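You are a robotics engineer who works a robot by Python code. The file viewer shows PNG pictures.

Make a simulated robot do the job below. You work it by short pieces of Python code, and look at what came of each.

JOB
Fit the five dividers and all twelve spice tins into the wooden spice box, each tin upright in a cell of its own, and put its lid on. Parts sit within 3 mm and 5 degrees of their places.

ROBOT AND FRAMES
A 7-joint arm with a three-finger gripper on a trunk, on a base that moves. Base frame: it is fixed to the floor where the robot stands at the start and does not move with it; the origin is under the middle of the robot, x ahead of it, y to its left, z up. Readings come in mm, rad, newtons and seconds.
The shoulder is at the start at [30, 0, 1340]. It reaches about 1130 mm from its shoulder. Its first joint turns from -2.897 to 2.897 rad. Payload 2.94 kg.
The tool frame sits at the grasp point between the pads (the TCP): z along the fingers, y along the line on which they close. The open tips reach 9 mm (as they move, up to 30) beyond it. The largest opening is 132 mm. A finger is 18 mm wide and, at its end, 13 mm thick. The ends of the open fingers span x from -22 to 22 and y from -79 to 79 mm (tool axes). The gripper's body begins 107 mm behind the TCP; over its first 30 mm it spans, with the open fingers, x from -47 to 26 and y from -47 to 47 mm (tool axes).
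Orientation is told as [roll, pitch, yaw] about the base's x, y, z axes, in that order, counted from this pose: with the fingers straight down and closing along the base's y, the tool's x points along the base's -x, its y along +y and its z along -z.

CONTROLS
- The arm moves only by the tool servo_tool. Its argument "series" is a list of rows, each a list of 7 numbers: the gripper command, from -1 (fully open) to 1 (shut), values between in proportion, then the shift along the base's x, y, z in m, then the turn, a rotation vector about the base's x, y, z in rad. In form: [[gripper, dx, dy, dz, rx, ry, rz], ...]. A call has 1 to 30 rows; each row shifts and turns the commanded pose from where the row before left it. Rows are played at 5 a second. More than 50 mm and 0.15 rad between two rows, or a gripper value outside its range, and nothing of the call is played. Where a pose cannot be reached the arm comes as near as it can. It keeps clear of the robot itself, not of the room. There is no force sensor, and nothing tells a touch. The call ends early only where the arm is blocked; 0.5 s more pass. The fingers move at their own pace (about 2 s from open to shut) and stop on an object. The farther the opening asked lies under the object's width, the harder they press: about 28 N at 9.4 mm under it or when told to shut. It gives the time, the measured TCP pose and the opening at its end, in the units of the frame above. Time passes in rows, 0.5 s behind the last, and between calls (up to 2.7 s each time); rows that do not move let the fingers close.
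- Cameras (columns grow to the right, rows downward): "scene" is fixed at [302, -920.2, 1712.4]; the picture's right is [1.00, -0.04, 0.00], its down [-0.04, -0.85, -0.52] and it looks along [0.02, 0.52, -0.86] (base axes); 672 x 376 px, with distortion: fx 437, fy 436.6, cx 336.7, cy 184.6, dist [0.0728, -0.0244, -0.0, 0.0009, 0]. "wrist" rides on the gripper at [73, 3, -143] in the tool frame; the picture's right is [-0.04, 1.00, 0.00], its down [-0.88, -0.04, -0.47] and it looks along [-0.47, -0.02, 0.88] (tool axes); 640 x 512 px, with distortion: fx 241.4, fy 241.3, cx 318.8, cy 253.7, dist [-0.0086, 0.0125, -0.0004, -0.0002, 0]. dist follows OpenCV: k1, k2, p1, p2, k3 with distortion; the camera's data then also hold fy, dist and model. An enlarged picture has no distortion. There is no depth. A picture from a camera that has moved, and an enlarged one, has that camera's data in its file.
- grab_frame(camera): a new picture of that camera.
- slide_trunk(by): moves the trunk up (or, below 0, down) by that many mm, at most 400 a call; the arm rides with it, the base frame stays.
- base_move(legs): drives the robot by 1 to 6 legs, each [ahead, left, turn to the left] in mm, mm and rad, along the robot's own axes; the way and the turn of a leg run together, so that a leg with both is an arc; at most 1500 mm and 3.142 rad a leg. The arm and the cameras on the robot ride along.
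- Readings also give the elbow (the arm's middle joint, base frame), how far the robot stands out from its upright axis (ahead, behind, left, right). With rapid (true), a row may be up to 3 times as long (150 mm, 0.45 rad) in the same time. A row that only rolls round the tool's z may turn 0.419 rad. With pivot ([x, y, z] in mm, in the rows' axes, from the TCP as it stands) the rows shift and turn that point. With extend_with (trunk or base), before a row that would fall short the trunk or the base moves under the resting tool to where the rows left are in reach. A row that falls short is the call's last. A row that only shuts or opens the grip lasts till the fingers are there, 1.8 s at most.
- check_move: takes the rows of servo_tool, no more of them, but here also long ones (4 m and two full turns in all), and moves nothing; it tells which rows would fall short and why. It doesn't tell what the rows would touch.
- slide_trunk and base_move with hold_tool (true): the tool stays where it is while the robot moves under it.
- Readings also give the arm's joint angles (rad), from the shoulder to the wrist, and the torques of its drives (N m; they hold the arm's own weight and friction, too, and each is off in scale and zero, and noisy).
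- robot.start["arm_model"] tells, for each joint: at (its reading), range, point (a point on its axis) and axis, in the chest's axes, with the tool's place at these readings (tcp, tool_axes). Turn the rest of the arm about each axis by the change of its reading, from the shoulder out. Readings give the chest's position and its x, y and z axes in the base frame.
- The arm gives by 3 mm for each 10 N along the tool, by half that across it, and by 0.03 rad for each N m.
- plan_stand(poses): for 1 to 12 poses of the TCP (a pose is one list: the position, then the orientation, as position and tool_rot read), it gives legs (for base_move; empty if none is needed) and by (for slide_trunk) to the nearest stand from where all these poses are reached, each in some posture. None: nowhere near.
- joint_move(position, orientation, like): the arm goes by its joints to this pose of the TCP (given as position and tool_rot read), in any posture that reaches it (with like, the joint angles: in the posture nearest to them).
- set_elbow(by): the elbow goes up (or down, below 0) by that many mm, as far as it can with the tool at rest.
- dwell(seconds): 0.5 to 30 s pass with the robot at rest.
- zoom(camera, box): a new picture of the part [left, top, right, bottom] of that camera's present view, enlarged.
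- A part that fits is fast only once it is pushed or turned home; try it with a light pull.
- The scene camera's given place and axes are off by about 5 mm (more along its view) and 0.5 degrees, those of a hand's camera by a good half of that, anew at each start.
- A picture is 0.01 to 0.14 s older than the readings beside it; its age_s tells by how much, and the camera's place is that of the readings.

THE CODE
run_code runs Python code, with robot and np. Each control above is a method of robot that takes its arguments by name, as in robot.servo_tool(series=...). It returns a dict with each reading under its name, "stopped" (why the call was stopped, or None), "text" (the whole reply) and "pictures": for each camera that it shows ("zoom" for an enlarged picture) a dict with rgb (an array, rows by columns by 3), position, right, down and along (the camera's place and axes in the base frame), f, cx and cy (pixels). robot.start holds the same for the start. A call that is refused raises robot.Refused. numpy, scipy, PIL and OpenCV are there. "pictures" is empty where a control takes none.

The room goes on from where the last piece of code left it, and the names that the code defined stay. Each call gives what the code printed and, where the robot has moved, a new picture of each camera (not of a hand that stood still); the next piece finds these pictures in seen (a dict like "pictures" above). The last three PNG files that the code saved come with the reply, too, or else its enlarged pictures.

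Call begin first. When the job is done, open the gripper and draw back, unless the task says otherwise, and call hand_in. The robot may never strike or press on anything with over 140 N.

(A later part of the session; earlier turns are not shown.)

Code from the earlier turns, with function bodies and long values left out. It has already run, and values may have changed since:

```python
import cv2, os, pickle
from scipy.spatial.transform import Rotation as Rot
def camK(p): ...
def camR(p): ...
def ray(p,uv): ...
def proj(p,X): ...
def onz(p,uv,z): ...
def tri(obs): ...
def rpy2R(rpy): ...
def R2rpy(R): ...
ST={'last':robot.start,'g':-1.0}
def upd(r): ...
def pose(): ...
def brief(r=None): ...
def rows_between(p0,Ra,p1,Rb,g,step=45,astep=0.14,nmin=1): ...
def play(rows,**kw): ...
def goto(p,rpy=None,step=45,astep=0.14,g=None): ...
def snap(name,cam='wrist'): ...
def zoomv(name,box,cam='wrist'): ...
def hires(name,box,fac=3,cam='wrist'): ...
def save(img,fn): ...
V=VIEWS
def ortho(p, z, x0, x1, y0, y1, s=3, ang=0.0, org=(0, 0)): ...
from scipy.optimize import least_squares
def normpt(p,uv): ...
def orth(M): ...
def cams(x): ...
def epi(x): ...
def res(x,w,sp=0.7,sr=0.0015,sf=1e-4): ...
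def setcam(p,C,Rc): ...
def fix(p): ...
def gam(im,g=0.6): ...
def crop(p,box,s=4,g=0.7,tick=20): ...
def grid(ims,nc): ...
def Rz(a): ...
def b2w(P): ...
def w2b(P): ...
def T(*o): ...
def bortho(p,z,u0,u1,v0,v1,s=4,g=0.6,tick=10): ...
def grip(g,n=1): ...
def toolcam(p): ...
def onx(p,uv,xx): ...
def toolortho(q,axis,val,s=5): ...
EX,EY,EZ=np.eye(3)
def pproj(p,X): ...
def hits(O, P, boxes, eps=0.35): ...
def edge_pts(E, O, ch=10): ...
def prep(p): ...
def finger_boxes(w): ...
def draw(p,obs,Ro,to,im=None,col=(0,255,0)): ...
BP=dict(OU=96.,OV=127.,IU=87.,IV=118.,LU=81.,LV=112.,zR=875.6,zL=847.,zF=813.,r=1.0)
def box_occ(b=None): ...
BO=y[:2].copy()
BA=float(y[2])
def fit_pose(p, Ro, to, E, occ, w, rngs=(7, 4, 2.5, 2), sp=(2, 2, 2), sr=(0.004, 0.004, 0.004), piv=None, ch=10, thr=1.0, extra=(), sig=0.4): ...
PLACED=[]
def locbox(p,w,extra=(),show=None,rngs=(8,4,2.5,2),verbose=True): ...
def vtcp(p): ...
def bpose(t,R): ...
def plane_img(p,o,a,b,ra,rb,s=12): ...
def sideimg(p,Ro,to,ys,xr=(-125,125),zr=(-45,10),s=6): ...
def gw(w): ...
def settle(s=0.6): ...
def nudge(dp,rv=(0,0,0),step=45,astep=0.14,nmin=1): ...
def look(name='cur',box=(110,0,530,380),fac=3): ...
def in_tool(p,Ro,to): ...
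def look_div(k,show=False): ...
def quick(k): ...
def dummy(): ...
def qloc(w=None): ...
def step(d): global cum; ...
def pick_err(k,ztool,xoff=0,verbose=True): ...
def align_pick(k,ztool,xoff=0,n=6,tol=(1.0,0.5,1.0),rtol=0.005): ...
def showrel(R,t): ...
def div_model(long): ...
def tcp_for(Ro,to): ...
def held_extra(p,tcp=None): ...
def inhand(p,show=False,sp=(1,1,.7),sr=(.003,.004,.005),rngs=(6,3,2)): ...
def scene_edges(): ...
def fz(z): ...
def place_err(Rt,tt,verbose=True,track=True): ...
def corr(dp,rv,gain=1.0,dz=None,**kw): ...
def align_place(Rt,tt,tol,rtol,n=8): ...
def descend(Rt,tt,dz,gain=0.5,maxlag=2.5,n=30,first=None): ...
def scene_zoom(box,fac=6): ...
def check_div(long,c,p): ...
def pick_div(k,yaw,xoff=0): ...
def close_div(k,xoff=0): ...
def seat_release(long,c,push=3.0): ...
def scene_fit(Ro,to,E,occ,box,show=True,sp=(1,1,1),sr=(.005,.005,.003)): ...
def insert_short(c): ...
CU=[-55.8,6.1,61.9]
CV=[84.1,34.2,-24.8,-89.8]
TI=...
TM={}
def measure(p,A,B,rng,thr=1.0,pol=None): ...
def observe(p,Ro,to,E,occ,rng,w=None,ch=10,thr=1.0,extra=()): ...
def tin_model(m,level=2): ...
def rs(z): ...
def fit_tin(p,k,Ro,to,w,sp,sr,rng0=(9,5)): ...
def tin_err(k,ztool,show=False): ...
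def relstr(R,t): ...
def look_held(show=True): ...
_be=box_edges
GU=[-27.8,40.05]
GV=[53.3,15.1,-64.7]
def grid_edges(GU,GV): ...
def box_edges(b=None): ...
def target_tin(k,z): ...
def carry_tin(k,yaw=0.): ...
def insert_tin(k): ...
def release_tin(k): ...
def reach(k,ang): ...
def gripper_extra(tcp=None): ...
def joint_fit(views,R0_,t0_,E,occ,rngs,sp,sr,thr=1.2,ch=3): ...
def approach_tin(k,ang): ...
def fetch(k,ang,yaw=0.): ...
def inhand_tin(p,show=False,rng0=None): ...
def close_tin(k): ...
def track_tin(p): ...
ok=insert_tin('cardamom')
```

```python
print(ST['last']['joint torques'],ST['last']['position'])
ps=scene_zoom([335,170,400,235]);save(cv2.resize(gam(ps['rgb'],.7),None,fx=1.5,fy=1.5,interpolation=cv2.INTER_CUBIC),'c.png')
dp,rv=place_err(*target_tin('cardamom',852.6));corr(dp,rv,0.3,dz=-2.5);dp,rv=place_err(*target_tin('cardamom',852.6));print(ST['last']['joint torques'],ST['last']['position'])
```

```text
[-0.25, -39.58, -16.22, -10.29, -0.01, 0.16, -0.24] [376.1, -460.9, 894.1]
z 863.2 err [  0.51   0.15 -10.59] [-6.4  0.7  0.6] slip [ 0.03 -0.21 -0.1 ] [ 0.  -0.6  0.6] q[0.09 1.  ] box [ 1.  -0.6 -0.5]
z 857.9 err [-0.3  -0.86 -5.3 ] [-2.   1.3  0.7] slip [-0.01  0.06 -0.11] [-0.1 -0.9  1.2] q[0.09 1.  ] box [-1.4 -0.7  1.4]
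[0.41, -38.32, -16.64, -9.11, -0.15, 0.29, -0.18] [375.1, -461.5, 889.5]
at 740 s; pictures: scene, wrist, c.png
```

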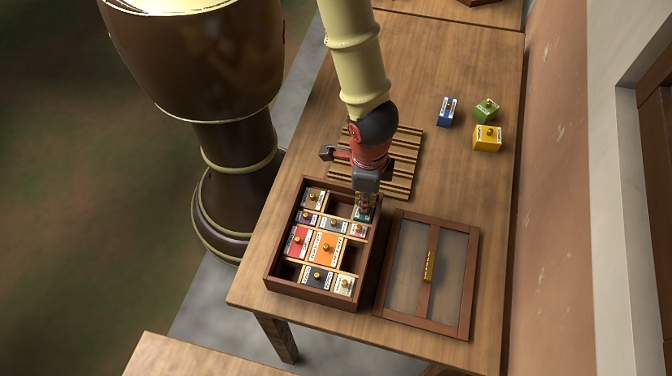

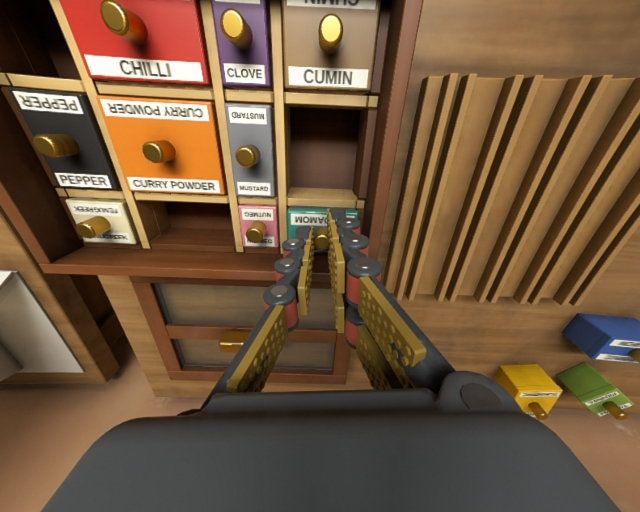

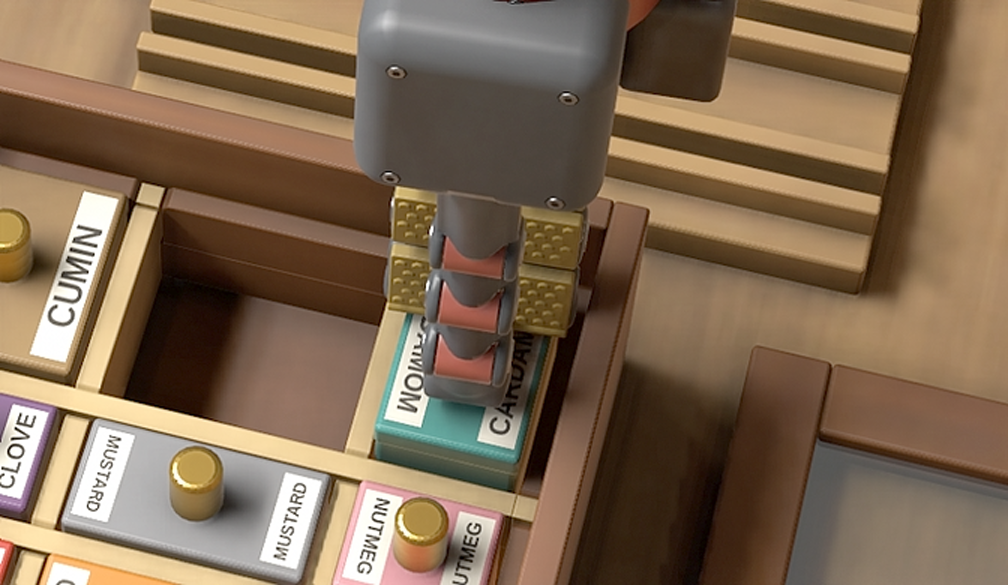

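```python
ok=descend(*target_tin('cardamom',852.6),3,maxlag=3.5);print(ok);assert ok
release_tin('cardamom')
fetch('cinnamon',-3.4)
ok=insert_tin('cinnamon');print(ok)
```

```text
z 857.9 err [-0.32 -0.86 -5.3 ] [-2.   1.3  0.7] slip [-0.01  0.06 -0.11] [-0.1 -0.9  1.2] q[0.09 1.  ] box [-1.4 -0.7  1.4]
z 854.9 err [-0.59  0.26 -2.27] [-1.9  1.1  0.5] slip [ 0.01 -0.16 -0.11] [ 0.  -0.8  0.9] q[0.12 1.  ] box [-0.1 -1.7  1. ]
z 852.9 err [ 0.31  0.49 -0.27] [-1.7  1.2  0.7] slip [ 0.01 -0.17 -0.13] [ 0.  -0.9  1. ] q[0.1 1. ] box [-0.3 -0.4  0.4]
True
cinnamon every row is in reach
err(tool) [-3.07 -1.42  5.85] [ 0.1 -2.2 -6.1] [ 0.06  0.99 75.  ]
err(tool) [-2.71 -0.52  1.02] [-6.4 -0.1  2.6] [ 0.05  0.88 57.  ]
err(tool) [-1.15  0.06  0.26] [ 3.  -2.1  3. ] [ 0.04  0.93 59.  ]
err(tool) [-0.    0.04 -0.45] [-0.  -4.   2.2] [ 0.05  0.9  61.  ]
held (array([ 0.1,  0.9, 31.7]), array([-3.5,  5.5, 15.9])) [ 0.06  0.99 75.  ] w 11.1
held (array([ 0.05,  0.91, 31.86]), array([-4.3,  5.3, 14.7])) [ 0.05  1.   75.  ] w 11.1
held (array([ 0.06,  0.9 , 31.77]), array([-4.4,  8.2, 15.2])) [ 0.08  0.99 74.  ] w 11.1
z 925.3 err [  0.31  -0.22 -30.32] [-0.6 -3.2  0.7] slip [ 0.12 -0.07 -0.05] [ 0.7  3.1 -0.4] q[0.11 0.95] box [-1.1 -2.2 -0.7]
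z 926.1 err [  1.12   0.01 -34.08] [ 0.3 -3.3  0.6] slip [ 0.1  -0.1   0.02] [ 0.7  3.2 -0.5] q[0.11 0.95] box [-1.2 -2.9 -0.2]
z 893.2 err [ 0.75  1.36 -1.7 ] [-2.1  5.6  0.4] slip [ 0.1  -0.06 -0.02] [ 0.6  2.8 -0.5] q[0.09 0.94] box [-1.3 -0.4 -0.7]
z 891.3 err [1.48 0.18 0.24] [-1.2 -2.2 -0.5] slip [ 0.03 -0.06  0.18] [ 0.5  3.1 -0.6] q[0.11 0.95] box [-0.3 -0.2  0.1]
z 891.2 err [1.33 0.12 0.33] [-1.3 -2.1 -1. ] slip [ 0.03 -0.06  0.2 ] [ 0.2  3.1 -0.7] q[0.11 0.94] box [-0.2 -0.2  0. ]
z 891.3 err [-0.68 -0.47  0.17] [-4.1 -8.7 -6.2] slip [ 0.03 -0.07  0.19] [-0.6  3.  -1.1] q[0.11 0.95] box [-2.1  1.  -0.4]
z 891.9 err [-1.12  0.32 -0.42] [4.3 5.3 9.7] slip [ 0.09 -0.15 -0.01] [ 1.3  2.7 -0.1] q[0.1  0.92] box [-0.5 -0.8 -0.1]
z 892.0 err [-1.    0.27 -8.98] [4.4 5.3 9.9] slip [ 0.09 -0.15 -0.01] [ 1.5  2.8 -0.1] q[0.1 0.9] box [-0.5 -0.8 -0. ]
z 889.6 err [ 0.16  0.57 -6.58] [2.3 4.6 0.3] slip [ 0.09 -0.02  0.  ] [ 0.4  2.7 -0.7] q[0.1 0.9] box [-1.   0.5  1.2]
z 885.6 err [-0.32  0.43 -2.57] [2.1 1.8 0.9] slip [-0.01 -0.09  0.06] [-0.5 -1.   0.8] q[0.18 0.98] box [-1.6  0.4  0.7]
z 883.0 err [-0.23 -0.    0.04] [-4.1  0.7  1.9] slip [ 0.   -0.14 -0.03] [ 0.4 -1.2  2. ] q[0.16 0.98] box [-1.6 -0.8  1. ]
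z 883.1 err [ -0.2   -0.05 -22.08] [-3.6  1.   2.1] slip [ 0.   -0.14 -0.04] [ 0.5 -1.2  2.2] q[0.16 0.98] box [-1.6 -0.9  1.1]
z 872.0 err [  0.42   0.64 -11.  ] [ 1.1  7.9 -1.3] slip [ 0.04 -0.06 -0.02] [-0.3 -0.3 -0.1] q[0.03 0.97] box [-0.2 -1.2  1.3]
z 860.7 err [-0.45  0.52  0.26] [1.7 0.5 1.9] slip [ 0.03 -0.07  0.  ] [-0.  -0.2  0.1] q[0.03 1.  ] box [-1.1 -0.9  0.5]
z 860.7 err [-0.44  0.49 -8.13] [2.1 0.7 1.9] slip [ 0.03 -0.07  0.  ] [-0.  -0.2  0.1] q[0.03 1.  ] box [-1.  -1.   0.5]
z 856.5 err [ 0.34  0.36 -3.86] [-0.5  5.5  0. ] slip [ 0.09 -0.02 -0.21] [-0.1 -0.5  0.7] q[0.05 1.  ] box [ 0.  -1.3  0.5]
z 852.4 err [-0.07 -0.26  0.16] [-1.6 -1.1  0.4] slip [ 0.11 -0.02 -0.12] [ 0.1  0.7 -0.7] q[0.05 1.  ] box [-1.2  0.6 -0.1]
True
at 785 s; pictures: scene, wrist, c.png
```

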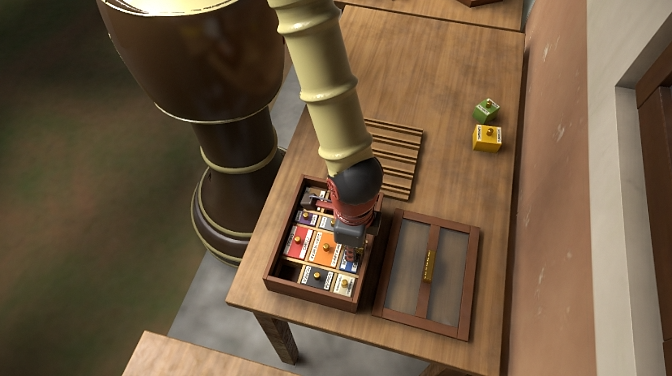

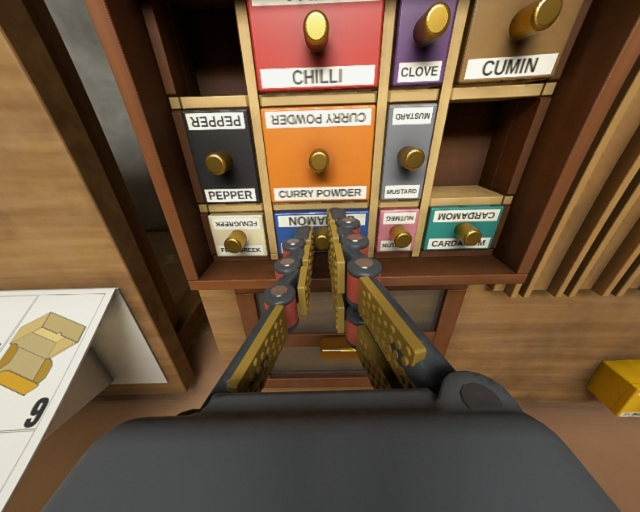

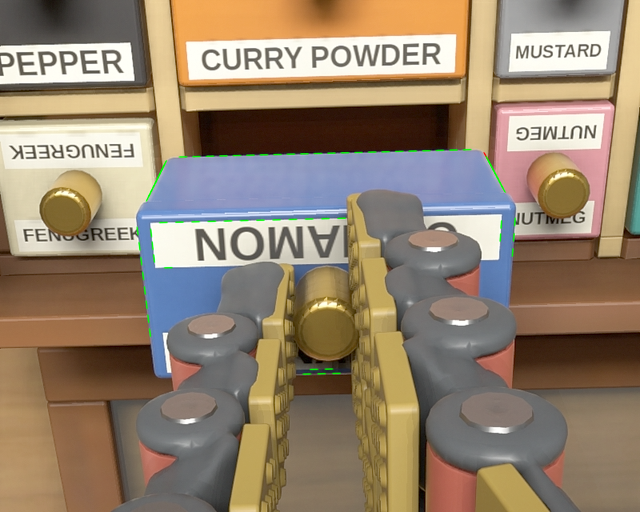

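```python
release_tin('cinnamon')
fetch('turmeric',5.9)
ok=insert_tin('turmeric');print(ok)
```

```text
turmeric every row is in reach
err(tool) [-1.93 -1.28  1.87] [ 2.4 -1.6  1.9] [ 0.1   0.99 89.  ]
err(tool) [0.36 0.81 2.16] [-5.8 -4.4 -6.2] [ 0.12  1.   79.  ]
err(tool) [-0.44  0.84  2.07] [6.8 3.  3. ] [ 0.11  1.   79.  ]
err(tool) [-0.58 -0.27  0.05] [-2.8  3.2  2.7] [ 0.09  1.   78.  ]
held (array([-0.09,  0.86, 31.89]), array([ -1.4,  -0.6, -11.8])) [ 0.08  0.96 79.  ] w 11.1
held (array([-0.11,  0.88, 31.96]), array([ -1.4,  -0.3, -12. ])) [ 0.07  1.   79.  ] w 11.1
held (array([-0.04,  0.9 , 31.76]), array([  1.6,   1.5, -12. ])) [ 0.09  0.96 78.  ] w 11.1
z 926.3 err [  0.13  -1.66 -31.29] [ 4.2 -8.3 -0.2] slip [ 0.09 -0.1   0.04] [ 0.2  3.3 -0.3] q[0.08 0.94] box [-0.7 -2.9 -0.9]
z 926.9 err [ -0.52   0.24 -34.89] [-2.7  2.9  2.1] slip [ 0.08 -0.09  0.06] [ 0.2  3.2 -0.4] q[0.09 0.97] box [-1.6 -1.9 -0.7]
z 892.8 err [-0.24 -0.23 -1.35] [7.  8.6 3.6] slip [ 0.1  -0.12  0.  ] [1.2 3.  0. ] q[0.08 0.94] box [ 0.7 -1.9  1.4]
z 892.9 err [-0.12 -0.31 -9.92] [7.2 8.7 3.5] slip [ 0.1  -0.12  0.  ] [1.2 3.  0. ] q[0.08 0.92] box [ 0.8 -1.9  1.4]
z 889.3 err [ 0.21 -0.32 -6.26] [ 5.7 11.   1.2] slip [ 0.1  -0.15 -0.02] [ 0.7  2.9 -0.1] q[0.1  0.94] box [ 0.9 -1.6  0.7]
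z 885.8 err [-0.42  0.34 -2.77] [-2.2  4.9  2.7] slip [ 0.1  -0.13  0.01] [ 0.6  3.6 -0.7] q[0.08 0.9 ] box [ 1.9 -2.5  0.8]
z 883.3 err [-0.03 -0.17 -0.27] [-1.4 -0.3 -7.6] slip [ 0.02 -0.08  0.14] [-0.7 -0.1 -1.1] q[0.08 0.94] box [ 1.  -0.9  0.8]
z 883.3 err [  0.04  -0.16 -22.27] [-1.6 -0.  -7.6] slip [ 0.02 -0.08  0.14] [-0.6 -0.1 -1.1] q[0.09 0.94] box [ 1.1 -0.8  0.8]
z 871.0 err [ 0.34 -0.72 -9.99] [-3.3 -3.3  0.7] slip [ 0.03 -0.08  0.15] [ 0.2 -0.1 -0.7] q[0.11 0.93] box [ 1.  -1.3  1. ]
z 862.5 err [-0.51  0.44 -1.46] [-0.8  2.   1.3] slip [ 0.04 -0.04  0.13] [-0.4  0.6 -1. ] q[0.09 1.  ] box [ 0.8 -1.2  0.8]
z 861.7 err [-0.15 -0.   -0.72] [-5.9  0.1  1. ] slip [ 0.06 -0.06  0.08] [-0.1  0.5 -0.7] q[0.1 1. ] box [ 0.3  1.4 -0.8]
z 860.8 err [ 0.11 -0.04  0.17] [-2.4 -8.4  1.5] slip [ 0.04 -0.08  0.13] [-0.1  0.5 -0.8] q[0.1 1. ] box [-1.5 -0.3 -0.9]
z 860.9 err [ 0.09  0.01 -8.3 ] [-1.5 -9.9  1.9] slip [ 0.04 -0.08  0.14] [-0.1  0.6 -0.8] q[0.1 1. ] box [-1.8 -0.5 -1.1]
z 855.3 err [-0.66 -0.43 -2.7 ] [-1.9  2.7 -0.2] slip [0.03 0.04 0.16] [-0.2  0.1 -0.6] q[0.12 0.89] box [ 0.  -0.7 -0.3]
z 852.7 err [ 0.54 -0.48 -0.12] [-1.7  3.1 -0.3] slip [ 0.04 -0.04  0.12] [-0.2 -0.1 -0.6] q[0.12 0.92] box [ 0.5 -0.1  0.6]
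True
at 824 s; pictures: scene, wrist, c.png
```

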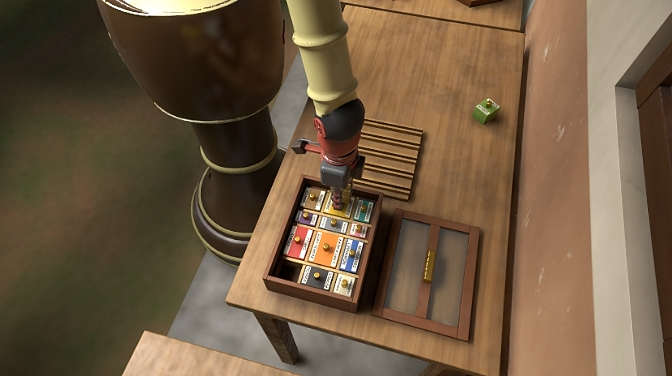

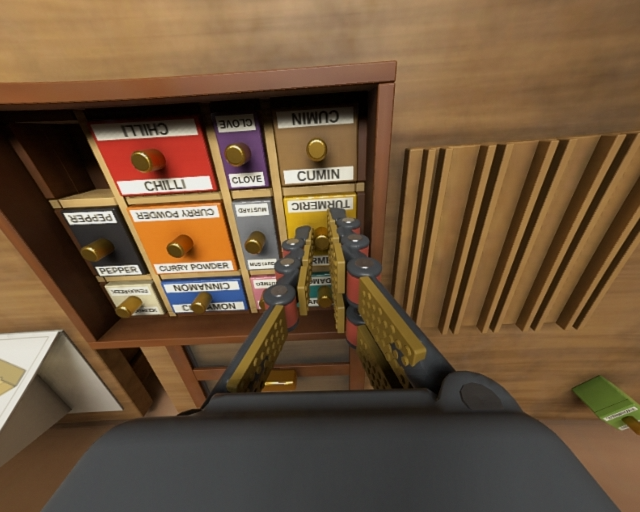

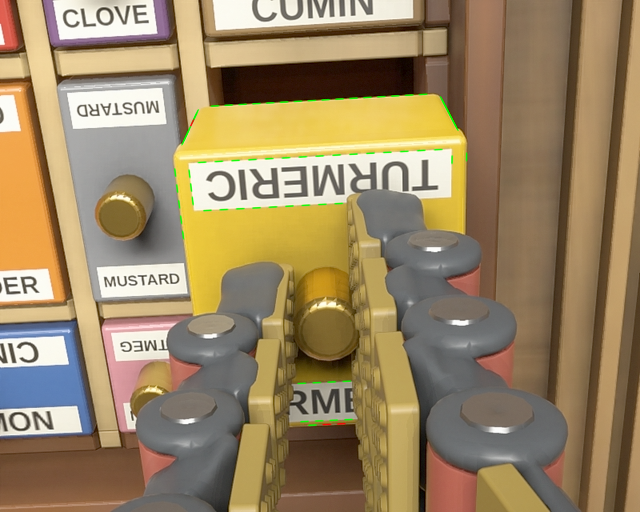

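```python
release_tin('turmeric')
def box_edges(b=None):
    E=_be(b)+grid_edges(GU,GV);b=BP
    for s in(1,-1):
        E.append(([s*86.83,-110,b['zR']],[s*86.83,110,b['zR']],-s*EX,EZ,1,'s'))
        E.append(([-80,s*117.85,b['zR']],[80,s*117.85,b['zR']],-s*EY,EZ,1,'s'))
    return E
fetch('fennel',52.2)
p=fix(hires('cur',[80,0,560,385],1.9));im=locbox(p,12,extra=held_extra(p),show=True);save(im,'d.png')
```

```text
fennel every row is in reach
err(tool) [-0.39  1.32  4.  ] [-0.9 -0.2  4.9] [ 0.09  1.   64.  ]
err(tool) [-0.04 -0.45  1.14] [-1.3  0.1  2.9] [ 0.06  0.98 59.  ]
err(tool) [-0.17  0.01  1.19] [-1.1 -1.  -6.5] [ 0.07  1.   59.  ]
err(tool) [ 0.37  0.17 -0.09] [ 1.8 -2.4  2.8] [ 0.08  1.   59.  ]
held (array([ 0.19,  0.91, 31.86]), array([-2. ,  4.1, 59.9])) [ 0.1  1.  56. ] w 11.2
held (array([ 0.2 ,  0.91, 31.81]), array([-3.2,  2.2, 59.7])) [ 0.09  1.   56.  ] w 11.2
held (array([ 0.19,  0.91, 31.75]), array([-3.7,  5.7, 61.1])) [ 0.11  0.89 56.  ] w 11.2
z 924.0 err [  0.55   0.57 -29.02] [-3.1 -4.   4.8] slip [ 0.15 -0.06 -0.13] [-0.4  2.7 -0.9] q[0.13 0.89] box [-0.4  0.2  1.3]
loc: dC [ 0.456 -0.278 -1.349] dr(mrad) [ 1.503 -0.207 -0.171] q [ 0.08  1.   77.  ]
at 849 s; pictures: scene, wrist, c.png, d.png
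```

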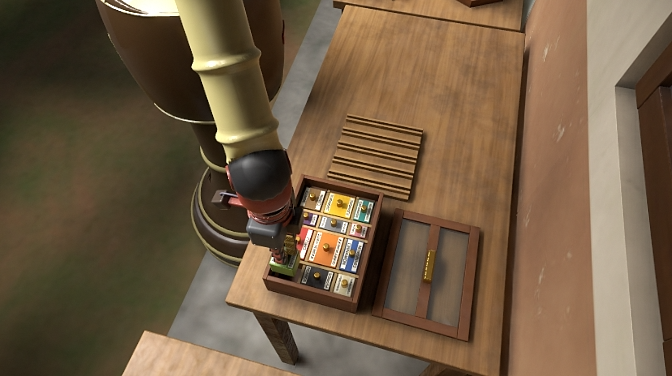

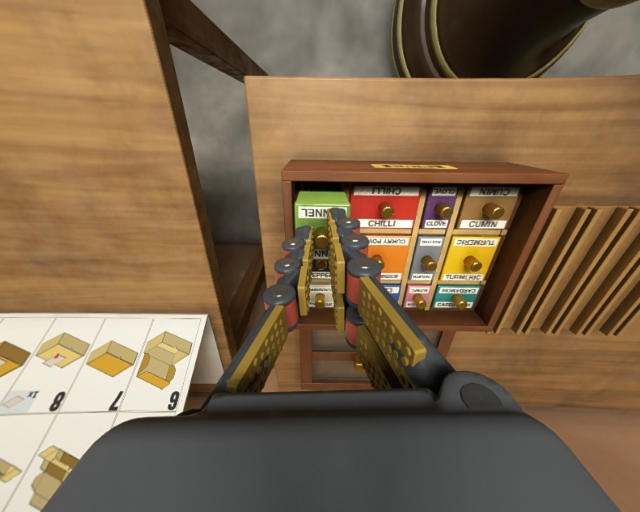

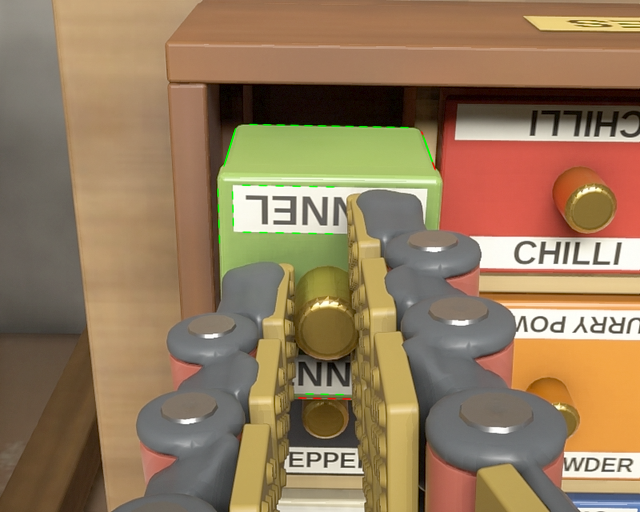

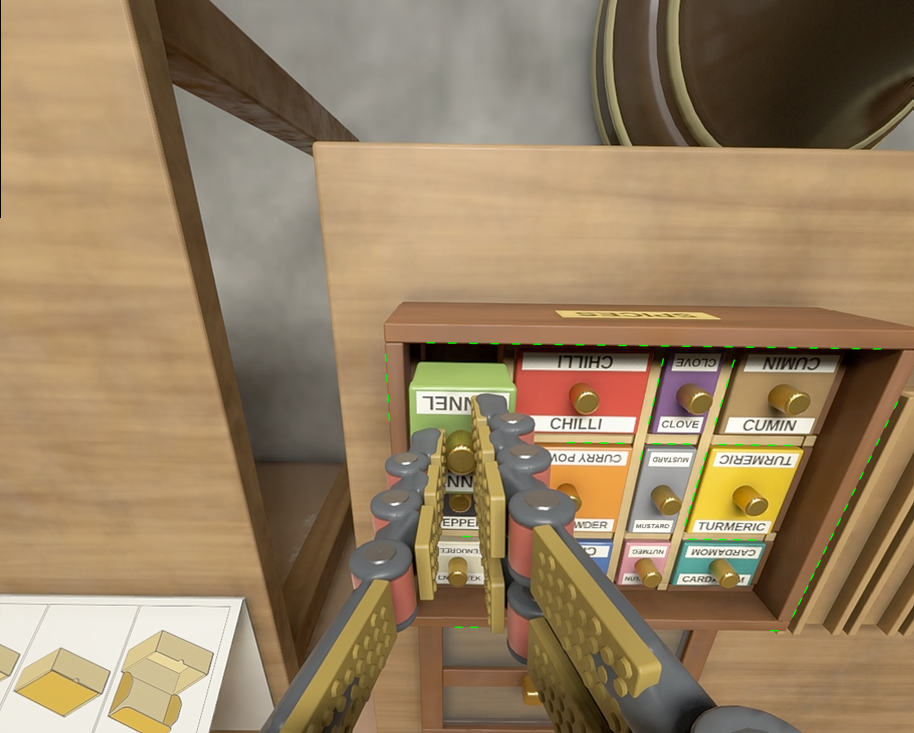

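```python
ok=insert_tin('fennel');print(ok);os.remove('c.png');os.remove('d.png');dummy()
```

```text
z 924.5 err [ -0.54   0.99 -32.45] [-5.4 -7.4 -4.7] slip [ 0.14 -0.06 -0.13] [-0.7  2.8 -0.8] q[0.12 0.91] box [-1.3 -0.3 -0.1]
z 893.1 err [-0.97 -0.23 -1.56] [ 0.5 10.3 -3.8] slip [ 0.04 -0.13 -0.03] [ 0.5 -0.9  0.4] q[0.11 1.  ] box [ 0.1 -0.1  1.2]
z 891.4 err [ 0.52 -0.93  0.14] [ 2.9 -0.8  4. ] slip [ 0.13 -0.1  -0.17] [ 0.8  1.1 -0.5] q[0.12 1.  ] box [-0.5  0.4  0.8]
z 891.3 err [0.2  0.02 0.15] [ 2.6 -0.3  3.6] slip [ 0.1  -0.1  -0.15] [ 0.7  0.2 -0.9] q[0.15 0.95] box [ 0.9 -0.4  1.9]
z 891.3 err [ 0.18  0.06 -8.31] [ 2.5 -0.3  3.6] slip [ 0.1  -0.1  -0.15] [ 0.7  0.1 -0.8] q[0.15 0.95] box [ 0.9 -0.4  1.9]
z 889.0 err [ 0.17  0.03 -6.01] [ 2.7 -0.4  4. ] slip [ 0.12 -0.1  -0.18] [ 0.7  0.8 -0.4] q[0.14 0.97] box [ 0.4 -0.5  0.6]
z 887.0 err [ 0.2  -0.46 -3.95] [-0.7  2.  -4.9] slip [ 0.13 -0.08 -0.21] [ 0.5  0.8 -0.4] q[0.13 1.  ] box [-0.5 -0.4  0.2]
z 883.0 err [-0.12 -0.41  0.03] [-3.6  3.5  3.8] slip [ 0.12 -0.07 -0.16] [ 0.4  0.9 -0.6] q[0.15 1.  ] box [-0.5 -0.1  2.3]
z 883.0 err [ -0.12  -0.4  -22.01] [-3.5  3.6  3.6] slip [ 0.12 -0.07 -0.17] [ 0.4  0.9 -0.7] q[0.15 1.  ] box [-0.5 -0.1  2.4]
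z 870.8 err [ 0.31 -0.53 -9.76] [ 1.9 -7.2 -3.2] slip [ 0.05 -0.04 -0.02] [-0.2  0.  -0.5] q[0.14 0.83] box [-0.2 -0.9  0.9]
z 861.4 err [ 0.08 -0.11 -0.41] [0.1 0.  6.6] slip [ 0.07 -0.05 -0.08] [-0.  -0.8  0. ] q[0.11 1.  ] box [-0.2 -0.3  0.5]
z 861.4 err [ 0.07 -0.14 -8.84] [0.  0.1 6.9] slip [ 0.08 -0.06 -0.09] [-0.  -1.   0.4] q[0.1 1. ] box [-0.3 -0.3  0.5]
z 856.5 err [ 0.48  0.05 -3.89] [ 6.3  0.6 -2.6] slip [ 0.08 -0.04 -0.05] [-0.  -0.6 -0.1] q[0.13 0.82] box [-1.3 -1.9  0.4]
z 852.7 err [-0.41 -0.41 -0.12] [-3.4 -3.2 -2.3] slip [ 0.09 -0.06 -0.07] [-0.  -0.7  0.4] q[0.08 1.  ] box [-0.4 -1.2  1. ]
True
at 864 s; pictures: scene, wrist, z.png
```

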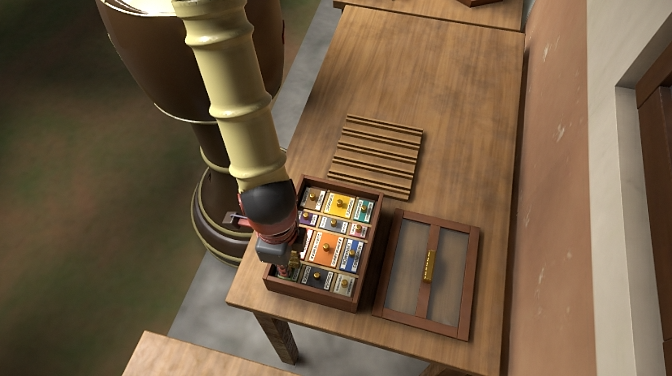

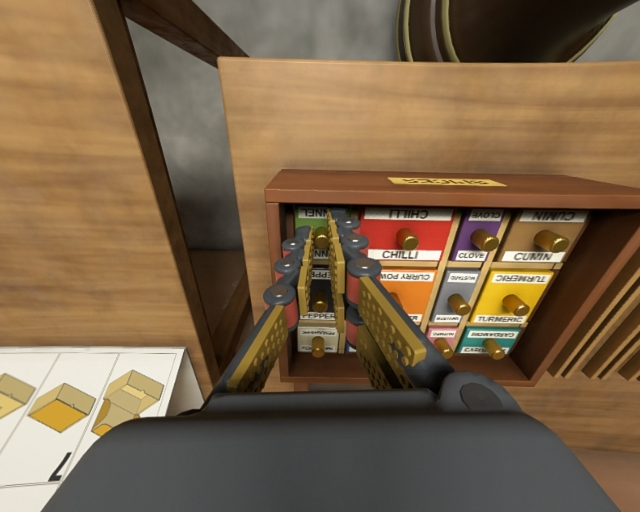

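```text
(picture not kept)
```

```python
release_tin('fennel')
goto(b2w([70,-70,1000]),[0,0,BA],g=gw(100))
pa=look('f1',box=(130,0,600,300));locbox(pa,100)
goto(b2w([70,70,1000]),[0,0,BA])
pb=look('f2',box=(40,0,510,300));locbox(pb,100)
ex=[(Rz(BA),np.r_[BO,0],box_occ()+PLACED)]
for k in TI:
    ci,ri=TI[k][3:5];Rt,tt=Rz(BA),b2w([CU[ci],CV[ri],852.1])
    R1,t1,obs,qq=joint_fit([(pa,100,(),1),(pb,100,(),1)],Rt,tt,*tin_model(TM[k],0),(4,2.5,2),(2,2,3),(.03,.03,.05),thr=2)
    print(k,np.round((t1-tt)@Rt,2),np.round(np.degrees(Rot.from_matrix(Rt.T@R1).as_rotvec()),1),np.round(qq[:2],2),qq[2])
save(bortho(pb,852.3,-100,100,-130,130,4,g=0.8),'c.png')
goto(b2w([260,0,1000]),[0,0,BA])
pl=look('l1',box=(110,0,530,340));save(pl['rgb'],'d.png')
```

```text
loc: dC [ 0.935 -1.216 -1.759] dr(mrad) [ 5.241  0.727 -0.226] q [  0.18   0.98 126.  ]
loc: dC [-0.171  2.077 -1.483] dr(mrad) [-6.369  0.01  -0.076] q [  0.42   0.85 139.  ]
cinnamon [-0.09  0.33  0.23] [-0.3 -0.1 -0.1] [0.08 1.  ] [85, 84]
nutmeg [-0.26  0.1   0.19] [ 0.1 -0.3  0.1] [0.05 1.  ] [26, 28]
fennel [-0.49 -0.03  0.69] [-0.  -0.3  0.4] [0.45 0.89] [56, 56]
turmeric [ 0.14 -0.55  0.44] [ 0.4 -0.1 -0.2] [0.14 1.  ] [72, 71]
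curry [ 0.24 -0.23  0.16] [-0.2 -0.1 -0.1] [0.11 1.  ] [96, 96]
cardamom [-0.67 -0.23  0.57] [ 0.3  0.2 -0. ] [0.17 1.  ] [59, 61]
clove [-0.37 -0.22  0.15] [ 0.2 -0.2  0.2] [0.09 1.  ] [40, 40]
mustard [ 0.55 -0.73  0.13] [ 0.2 -0.  -0.2] [0.06 1.  ] [40, 40]
cumin [-0.51  0.33  0.33] [ 0.2 -0.2  0.2] [0.17 1.  ] [72, 72]
pepper [-0.1   0.31  0.55] [-0.5  0.3 -0.3] [0.16 1.  ] [56, 56]
fenugreek [ 0.74 -0.26  0.71] [ 0.   0.3 -0.8] [0.22 0.94] [38, 32]
chilli [0.13 0.05 0.25] [-0.3 -0.2  0.1] [0.17 1.  ] [96, 96]
at 874 s; pictures: scene, wrist, c.png, d.png
```

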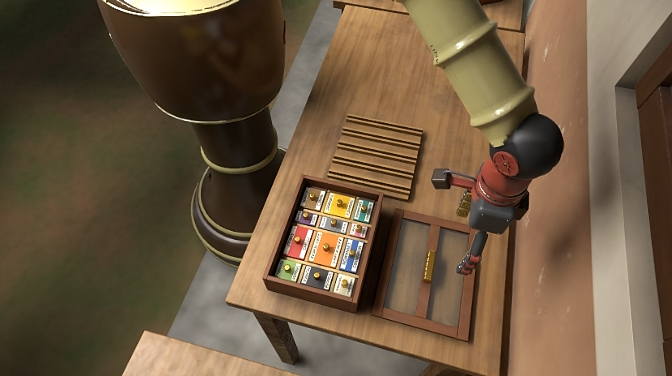

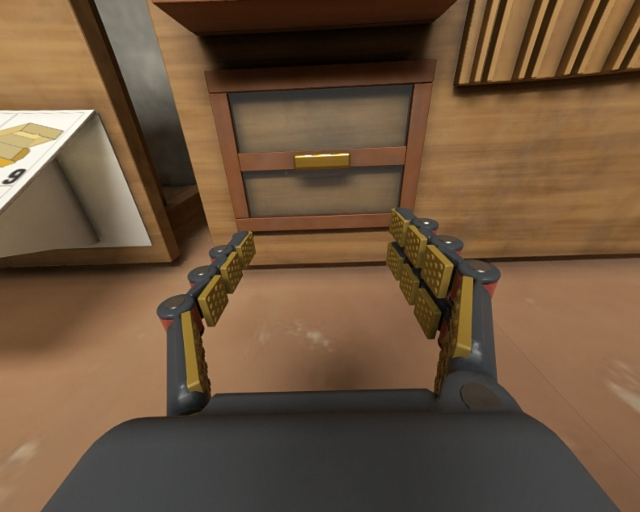

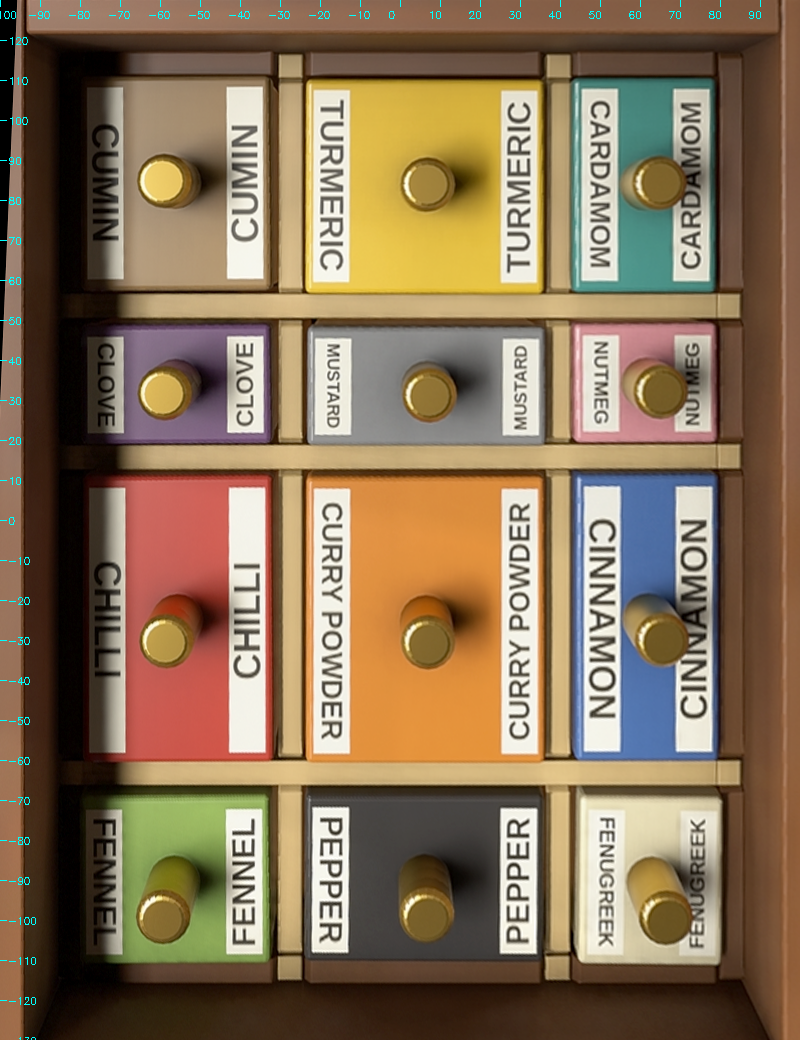

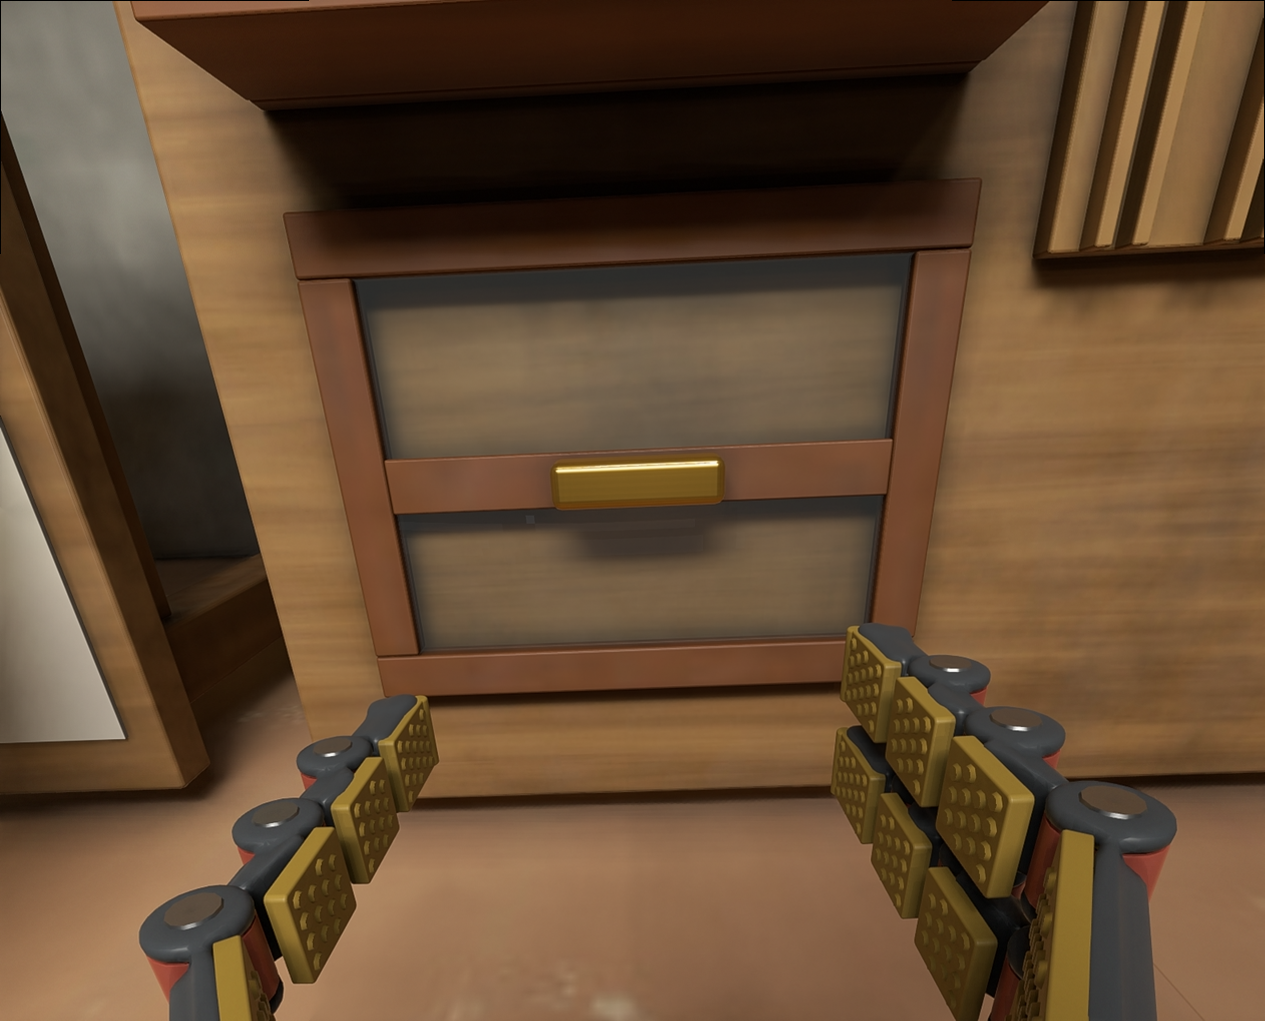

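```python
print('+u+v',T(('v5',(1590,138)),('v7',(197,600)),('v1',(641,972))))
print('-u+v',T(('v5',(1037,164)),('v7',(617,586)),('l1',(981,178))))
print('-u-v',T(('v5',(979,786)),('l1',(284,213))))
print('joint -u+v',T(('v5',(1097,162)),('v7',(572,587)),('l1',(971,249)),('v6',(387,164))))
print('handle',T(('v5',(1255,450)),('v7',(329,352)),('l1',(718,463))))
print('handle',T(('v5',(1215,611)),('v7',(265,126)),('l1',(557,468))))
save(grid([bortho(V['l1'],815,110,330,-115,175,3.5,g=0.7),bortho(V['v5'],815,110,330,-115,175,3.5,g=0.7)],2),'c.png')
ps=scene_zoom([365,200,490,350]);save(gam(ps['rgb'],.7),'d.png')
```

```text
+u+v (array([318.919, 130.605, 812.831]), array([0.7, 0.7, 0.2]))
-u+v (array([128.075, 131.28 , 811.754]), array([0.2, 0.7, 0.9]))
-u-v (array([ 129.209, -121.575,  814.987]), array([1.3, 2.1]))
joint -u+v (array([148.841, 131.269, 811.519]), array([1.2, 0.2, 0.8, 1.8]))
handle (array([218.158,  36.197, 831.208]), array([1.1, 1.6, 0.5]))
handle (array([217.605, -27.856, 831.896]), array([1.3, 1.3, 0.7]))
at 874 s; pictures: c.png, d.png
```

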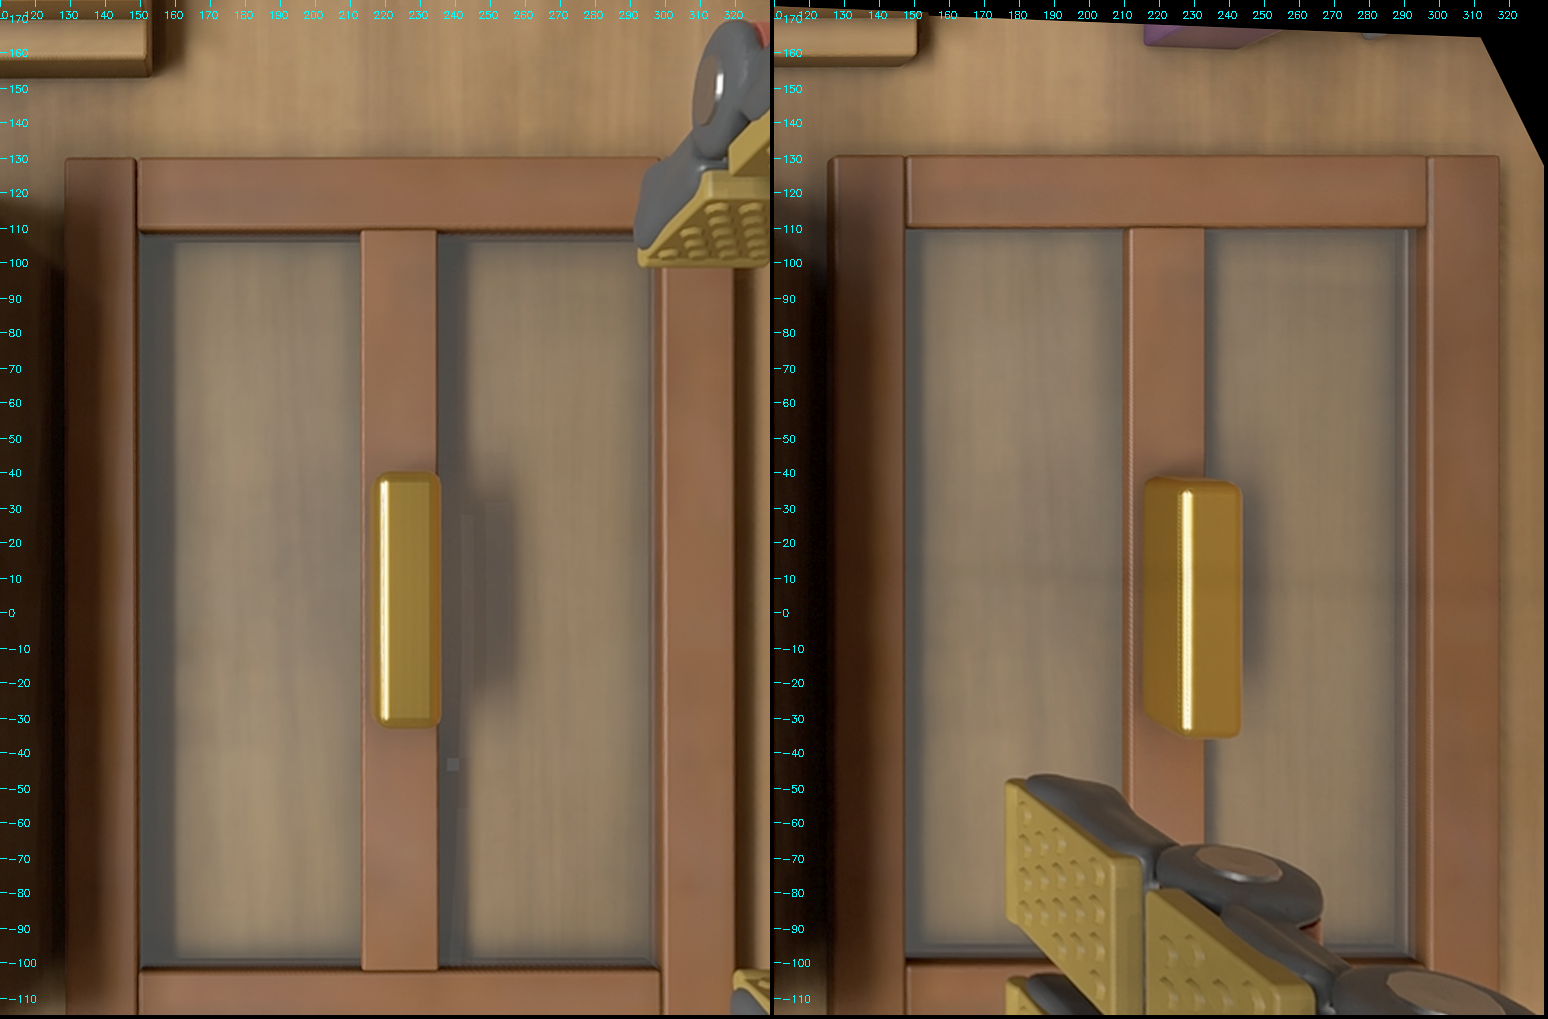

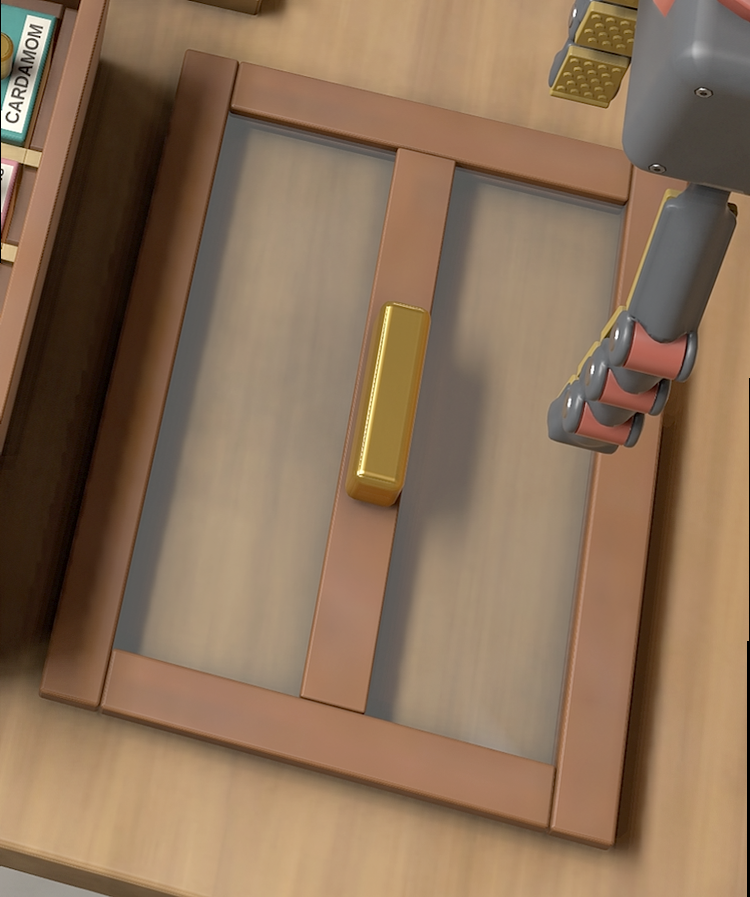

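```python
LM=dict(a=95.6,b=126.55,ai=74.6,bi=105.6,h=10.6)
def lid_model(m=None):
    m=m or LM;E=[];r=1.
    for s in(1,-1):
        E.append(([s*m['a'],-m['b']+3,0],[s*m['a'],m['b']-3,0],s*EX,EZ,r,'s'))
        E.append(([-m['ai']+2,s*m['b'],0],[m['ai']-2,s*m['b'],0],s*EY,EZ,r,'s'))
        E.append(([s*m['ai'],-m['bi']+3,0],[s*m['ai'],m['bi']-3,0],-s*EX,EZ,r,'s'))
        E.append(([m['h']+3,s*m['bi'],0],[m['ai']-3,s*m['bi'],0],-s*EY,EZ,r,'s'))
        E.append(([-m['h']-3,s*m['bi'],0],[-m['ai']+3,s*m['bi'],0],-s*EY,EZ,r,'s'))
        E.append(([s*m['h'],-m['bi']+3,0],[s*m['h'],m['bi']-3,0],s*EX,EZ,r,'s'))
    return E,[([-9,-36,0],[9,36,21])]
LOCC=[([-96,-127,-12],[-74,127,0]),([74,-127,-12],[96,127,0]),([-96,-127,-12],[96,-105,0]),([-96,105,-12],[96,127,0]),([-11,-127,-7],[11,127,0]),([-9,-36,0],[9,36,21])]
Ro=Rz(BA);to=b2w([223.6,4.6,812.6]);vs={'v5':132,'v7':132,'t1':13,'v0':132,'v6':132,'v1':132}
ex=[(Rz(BA),np.r_[BO,0],box_occ())]
for rng in(4,2.5,2,2):
    OB={n:observe(V[n],Ro,to,*lid_model(),rng,w,extra=ex) for n,w in vs.items()}
    def rs(z):
        R=Ro@Rz(z[3]);t=to+Ro@z[:3];out=[]
        for n,(X,uv,nr,ID) in OB.items():
            X=X.copy();j=ID%6;sx,sy=np.sign(X[:,0]),np.sign(X[:,1])
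            X[:,0]+=sx*((j==0)*z[4]+(j==2)*z[6]+(j==5)*z[8]);X[:,1]+=sy*((j==1)*z[5]+((j==3)|(j==4))*z[7])
            out.append(((pproj(V[n],X@R.T+t)-uv)*nr).sum(1))
        return np.r_[np.concatenate(out),z[:3]*.2,z[4:]*.5]
    sol=least_squares(rs,np.zeros(9),loss='cauchy',f_scale=0.4,x_scale=[1,1,1,.01,1,1,1,1,1]);z=sol.x
    to=to+Ro@z[:3];Ro=Ro@Rz(z[3])
    for kk,d in zip(('a','b','ai','bi','h'),z[4:]):LM[kk]+=d
print(w2b(to),Rot.from_matrix(Rz(-BA)@Ro).as_rotvec(),LM,np.median(np.abs(sol.fun)),len(sol.fun));LP=(Ro,to)
TIN_E=[]
for k in TI:
    if k=='fenugreek':continue
    ci,ri=TI[k][3:5];Rt,tt=Rz(BA),b2w([CU[ci],CV[ri],852.1])
    R1,t1,obs,qq=joint_fit([(pa,100,(),1),(pb,100,(),1)],Rt,tt,*tin_model(TM[k],0),(4,2.5,2),(2,2,.3),(.003,.003,.05),thr=2)
    Rl,tl=Rz(-BA)@R1,w2b(t1)
    for e in tin_model(TM[k],0)[0]:TIN_E.append((Rl@e[0]+tl,Rl@e[1]+tl,EZ,EZ,0,'c',Rl@e[6]))
def lid_err(ztool):
    settle(0.5);p=fix(hires('cur',[80,0,560,385],1.9))
    R1,t1,ob,q=fit_pose(p,*LP,*lid_model(),ST['last']['width']+1,rngs=(9,5,2.5,2),sp=(2,2,2),sr=(.003,.003,.004),extra=ex)
    save(draw(p,ob,R1,t1),'c.png');t,R=vtcp(p);yaw=np.arctan2(R1[1,0],R1[0,0]);Rg=rpy2R([0,0,yaw-np.pi/2])
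    dp=t1+[0,0,ztool]-t;rv=Rot.from_matrix(Rg@R.T).as_rotvec();ST['rel']=(R.T@R1,R.T@(t1-t))
    print('err',np.round(dp@Rz(BA),2),np.round(rv@Rz(BA)*1000,1),np.round(q,2));return dp,rv
goto(to+[0,0,150],[0,0,BA-np.pi/2],g=gw(34));goto(to+[0,0,66],[0,0,BA-np.pi/2]);brief()
dp,rv=lid_err(62);nudge(dp+[0,0,-28],rv,step=10)
for i in range(5):
    dp,rv=lid_err(32.5)
    if np.abs(dp).max()<0.8 and np.abs(rv).max()<0.007:break
    if i<4:nudge(dp*.7,rv*.7)
os.remove('d.png')
```

```text
[222.554   4.65  814.364] [ 0.  0. -0.] {'a': np.float64(95.08713999637284), 'b': np.float64(126.64719283068175), 'ai': np.float64(74.62630136456933), 'bi': np.float64(105.88941562286196), 'h': np.float64(10.862688286808526)} 0.15404469215802896 279
t 879.3 pos [504.3, -584.0, 880.4] rot [-0.004, 0.003, -1.881] w 34.0 stop None q [0.89, 1.096, 0.408, 0.848, 0.002, 0.787, 0.991]
err [ 0.08 -2.04 -2.84] [-2.7 -3.7  2.6] [ 0.14  0.87 94.  ]
err [-0.22 -0.2  -1.24] [-7.1  2.4 -5.9] [ 0.12  0.89 91.  ]
err [-0.22 -0.16 -0.58] [1.5 3.7 2.7] [ 0.11  0.86 91.  ]
at 883 s; pictures: scene, wrist, c.png
```

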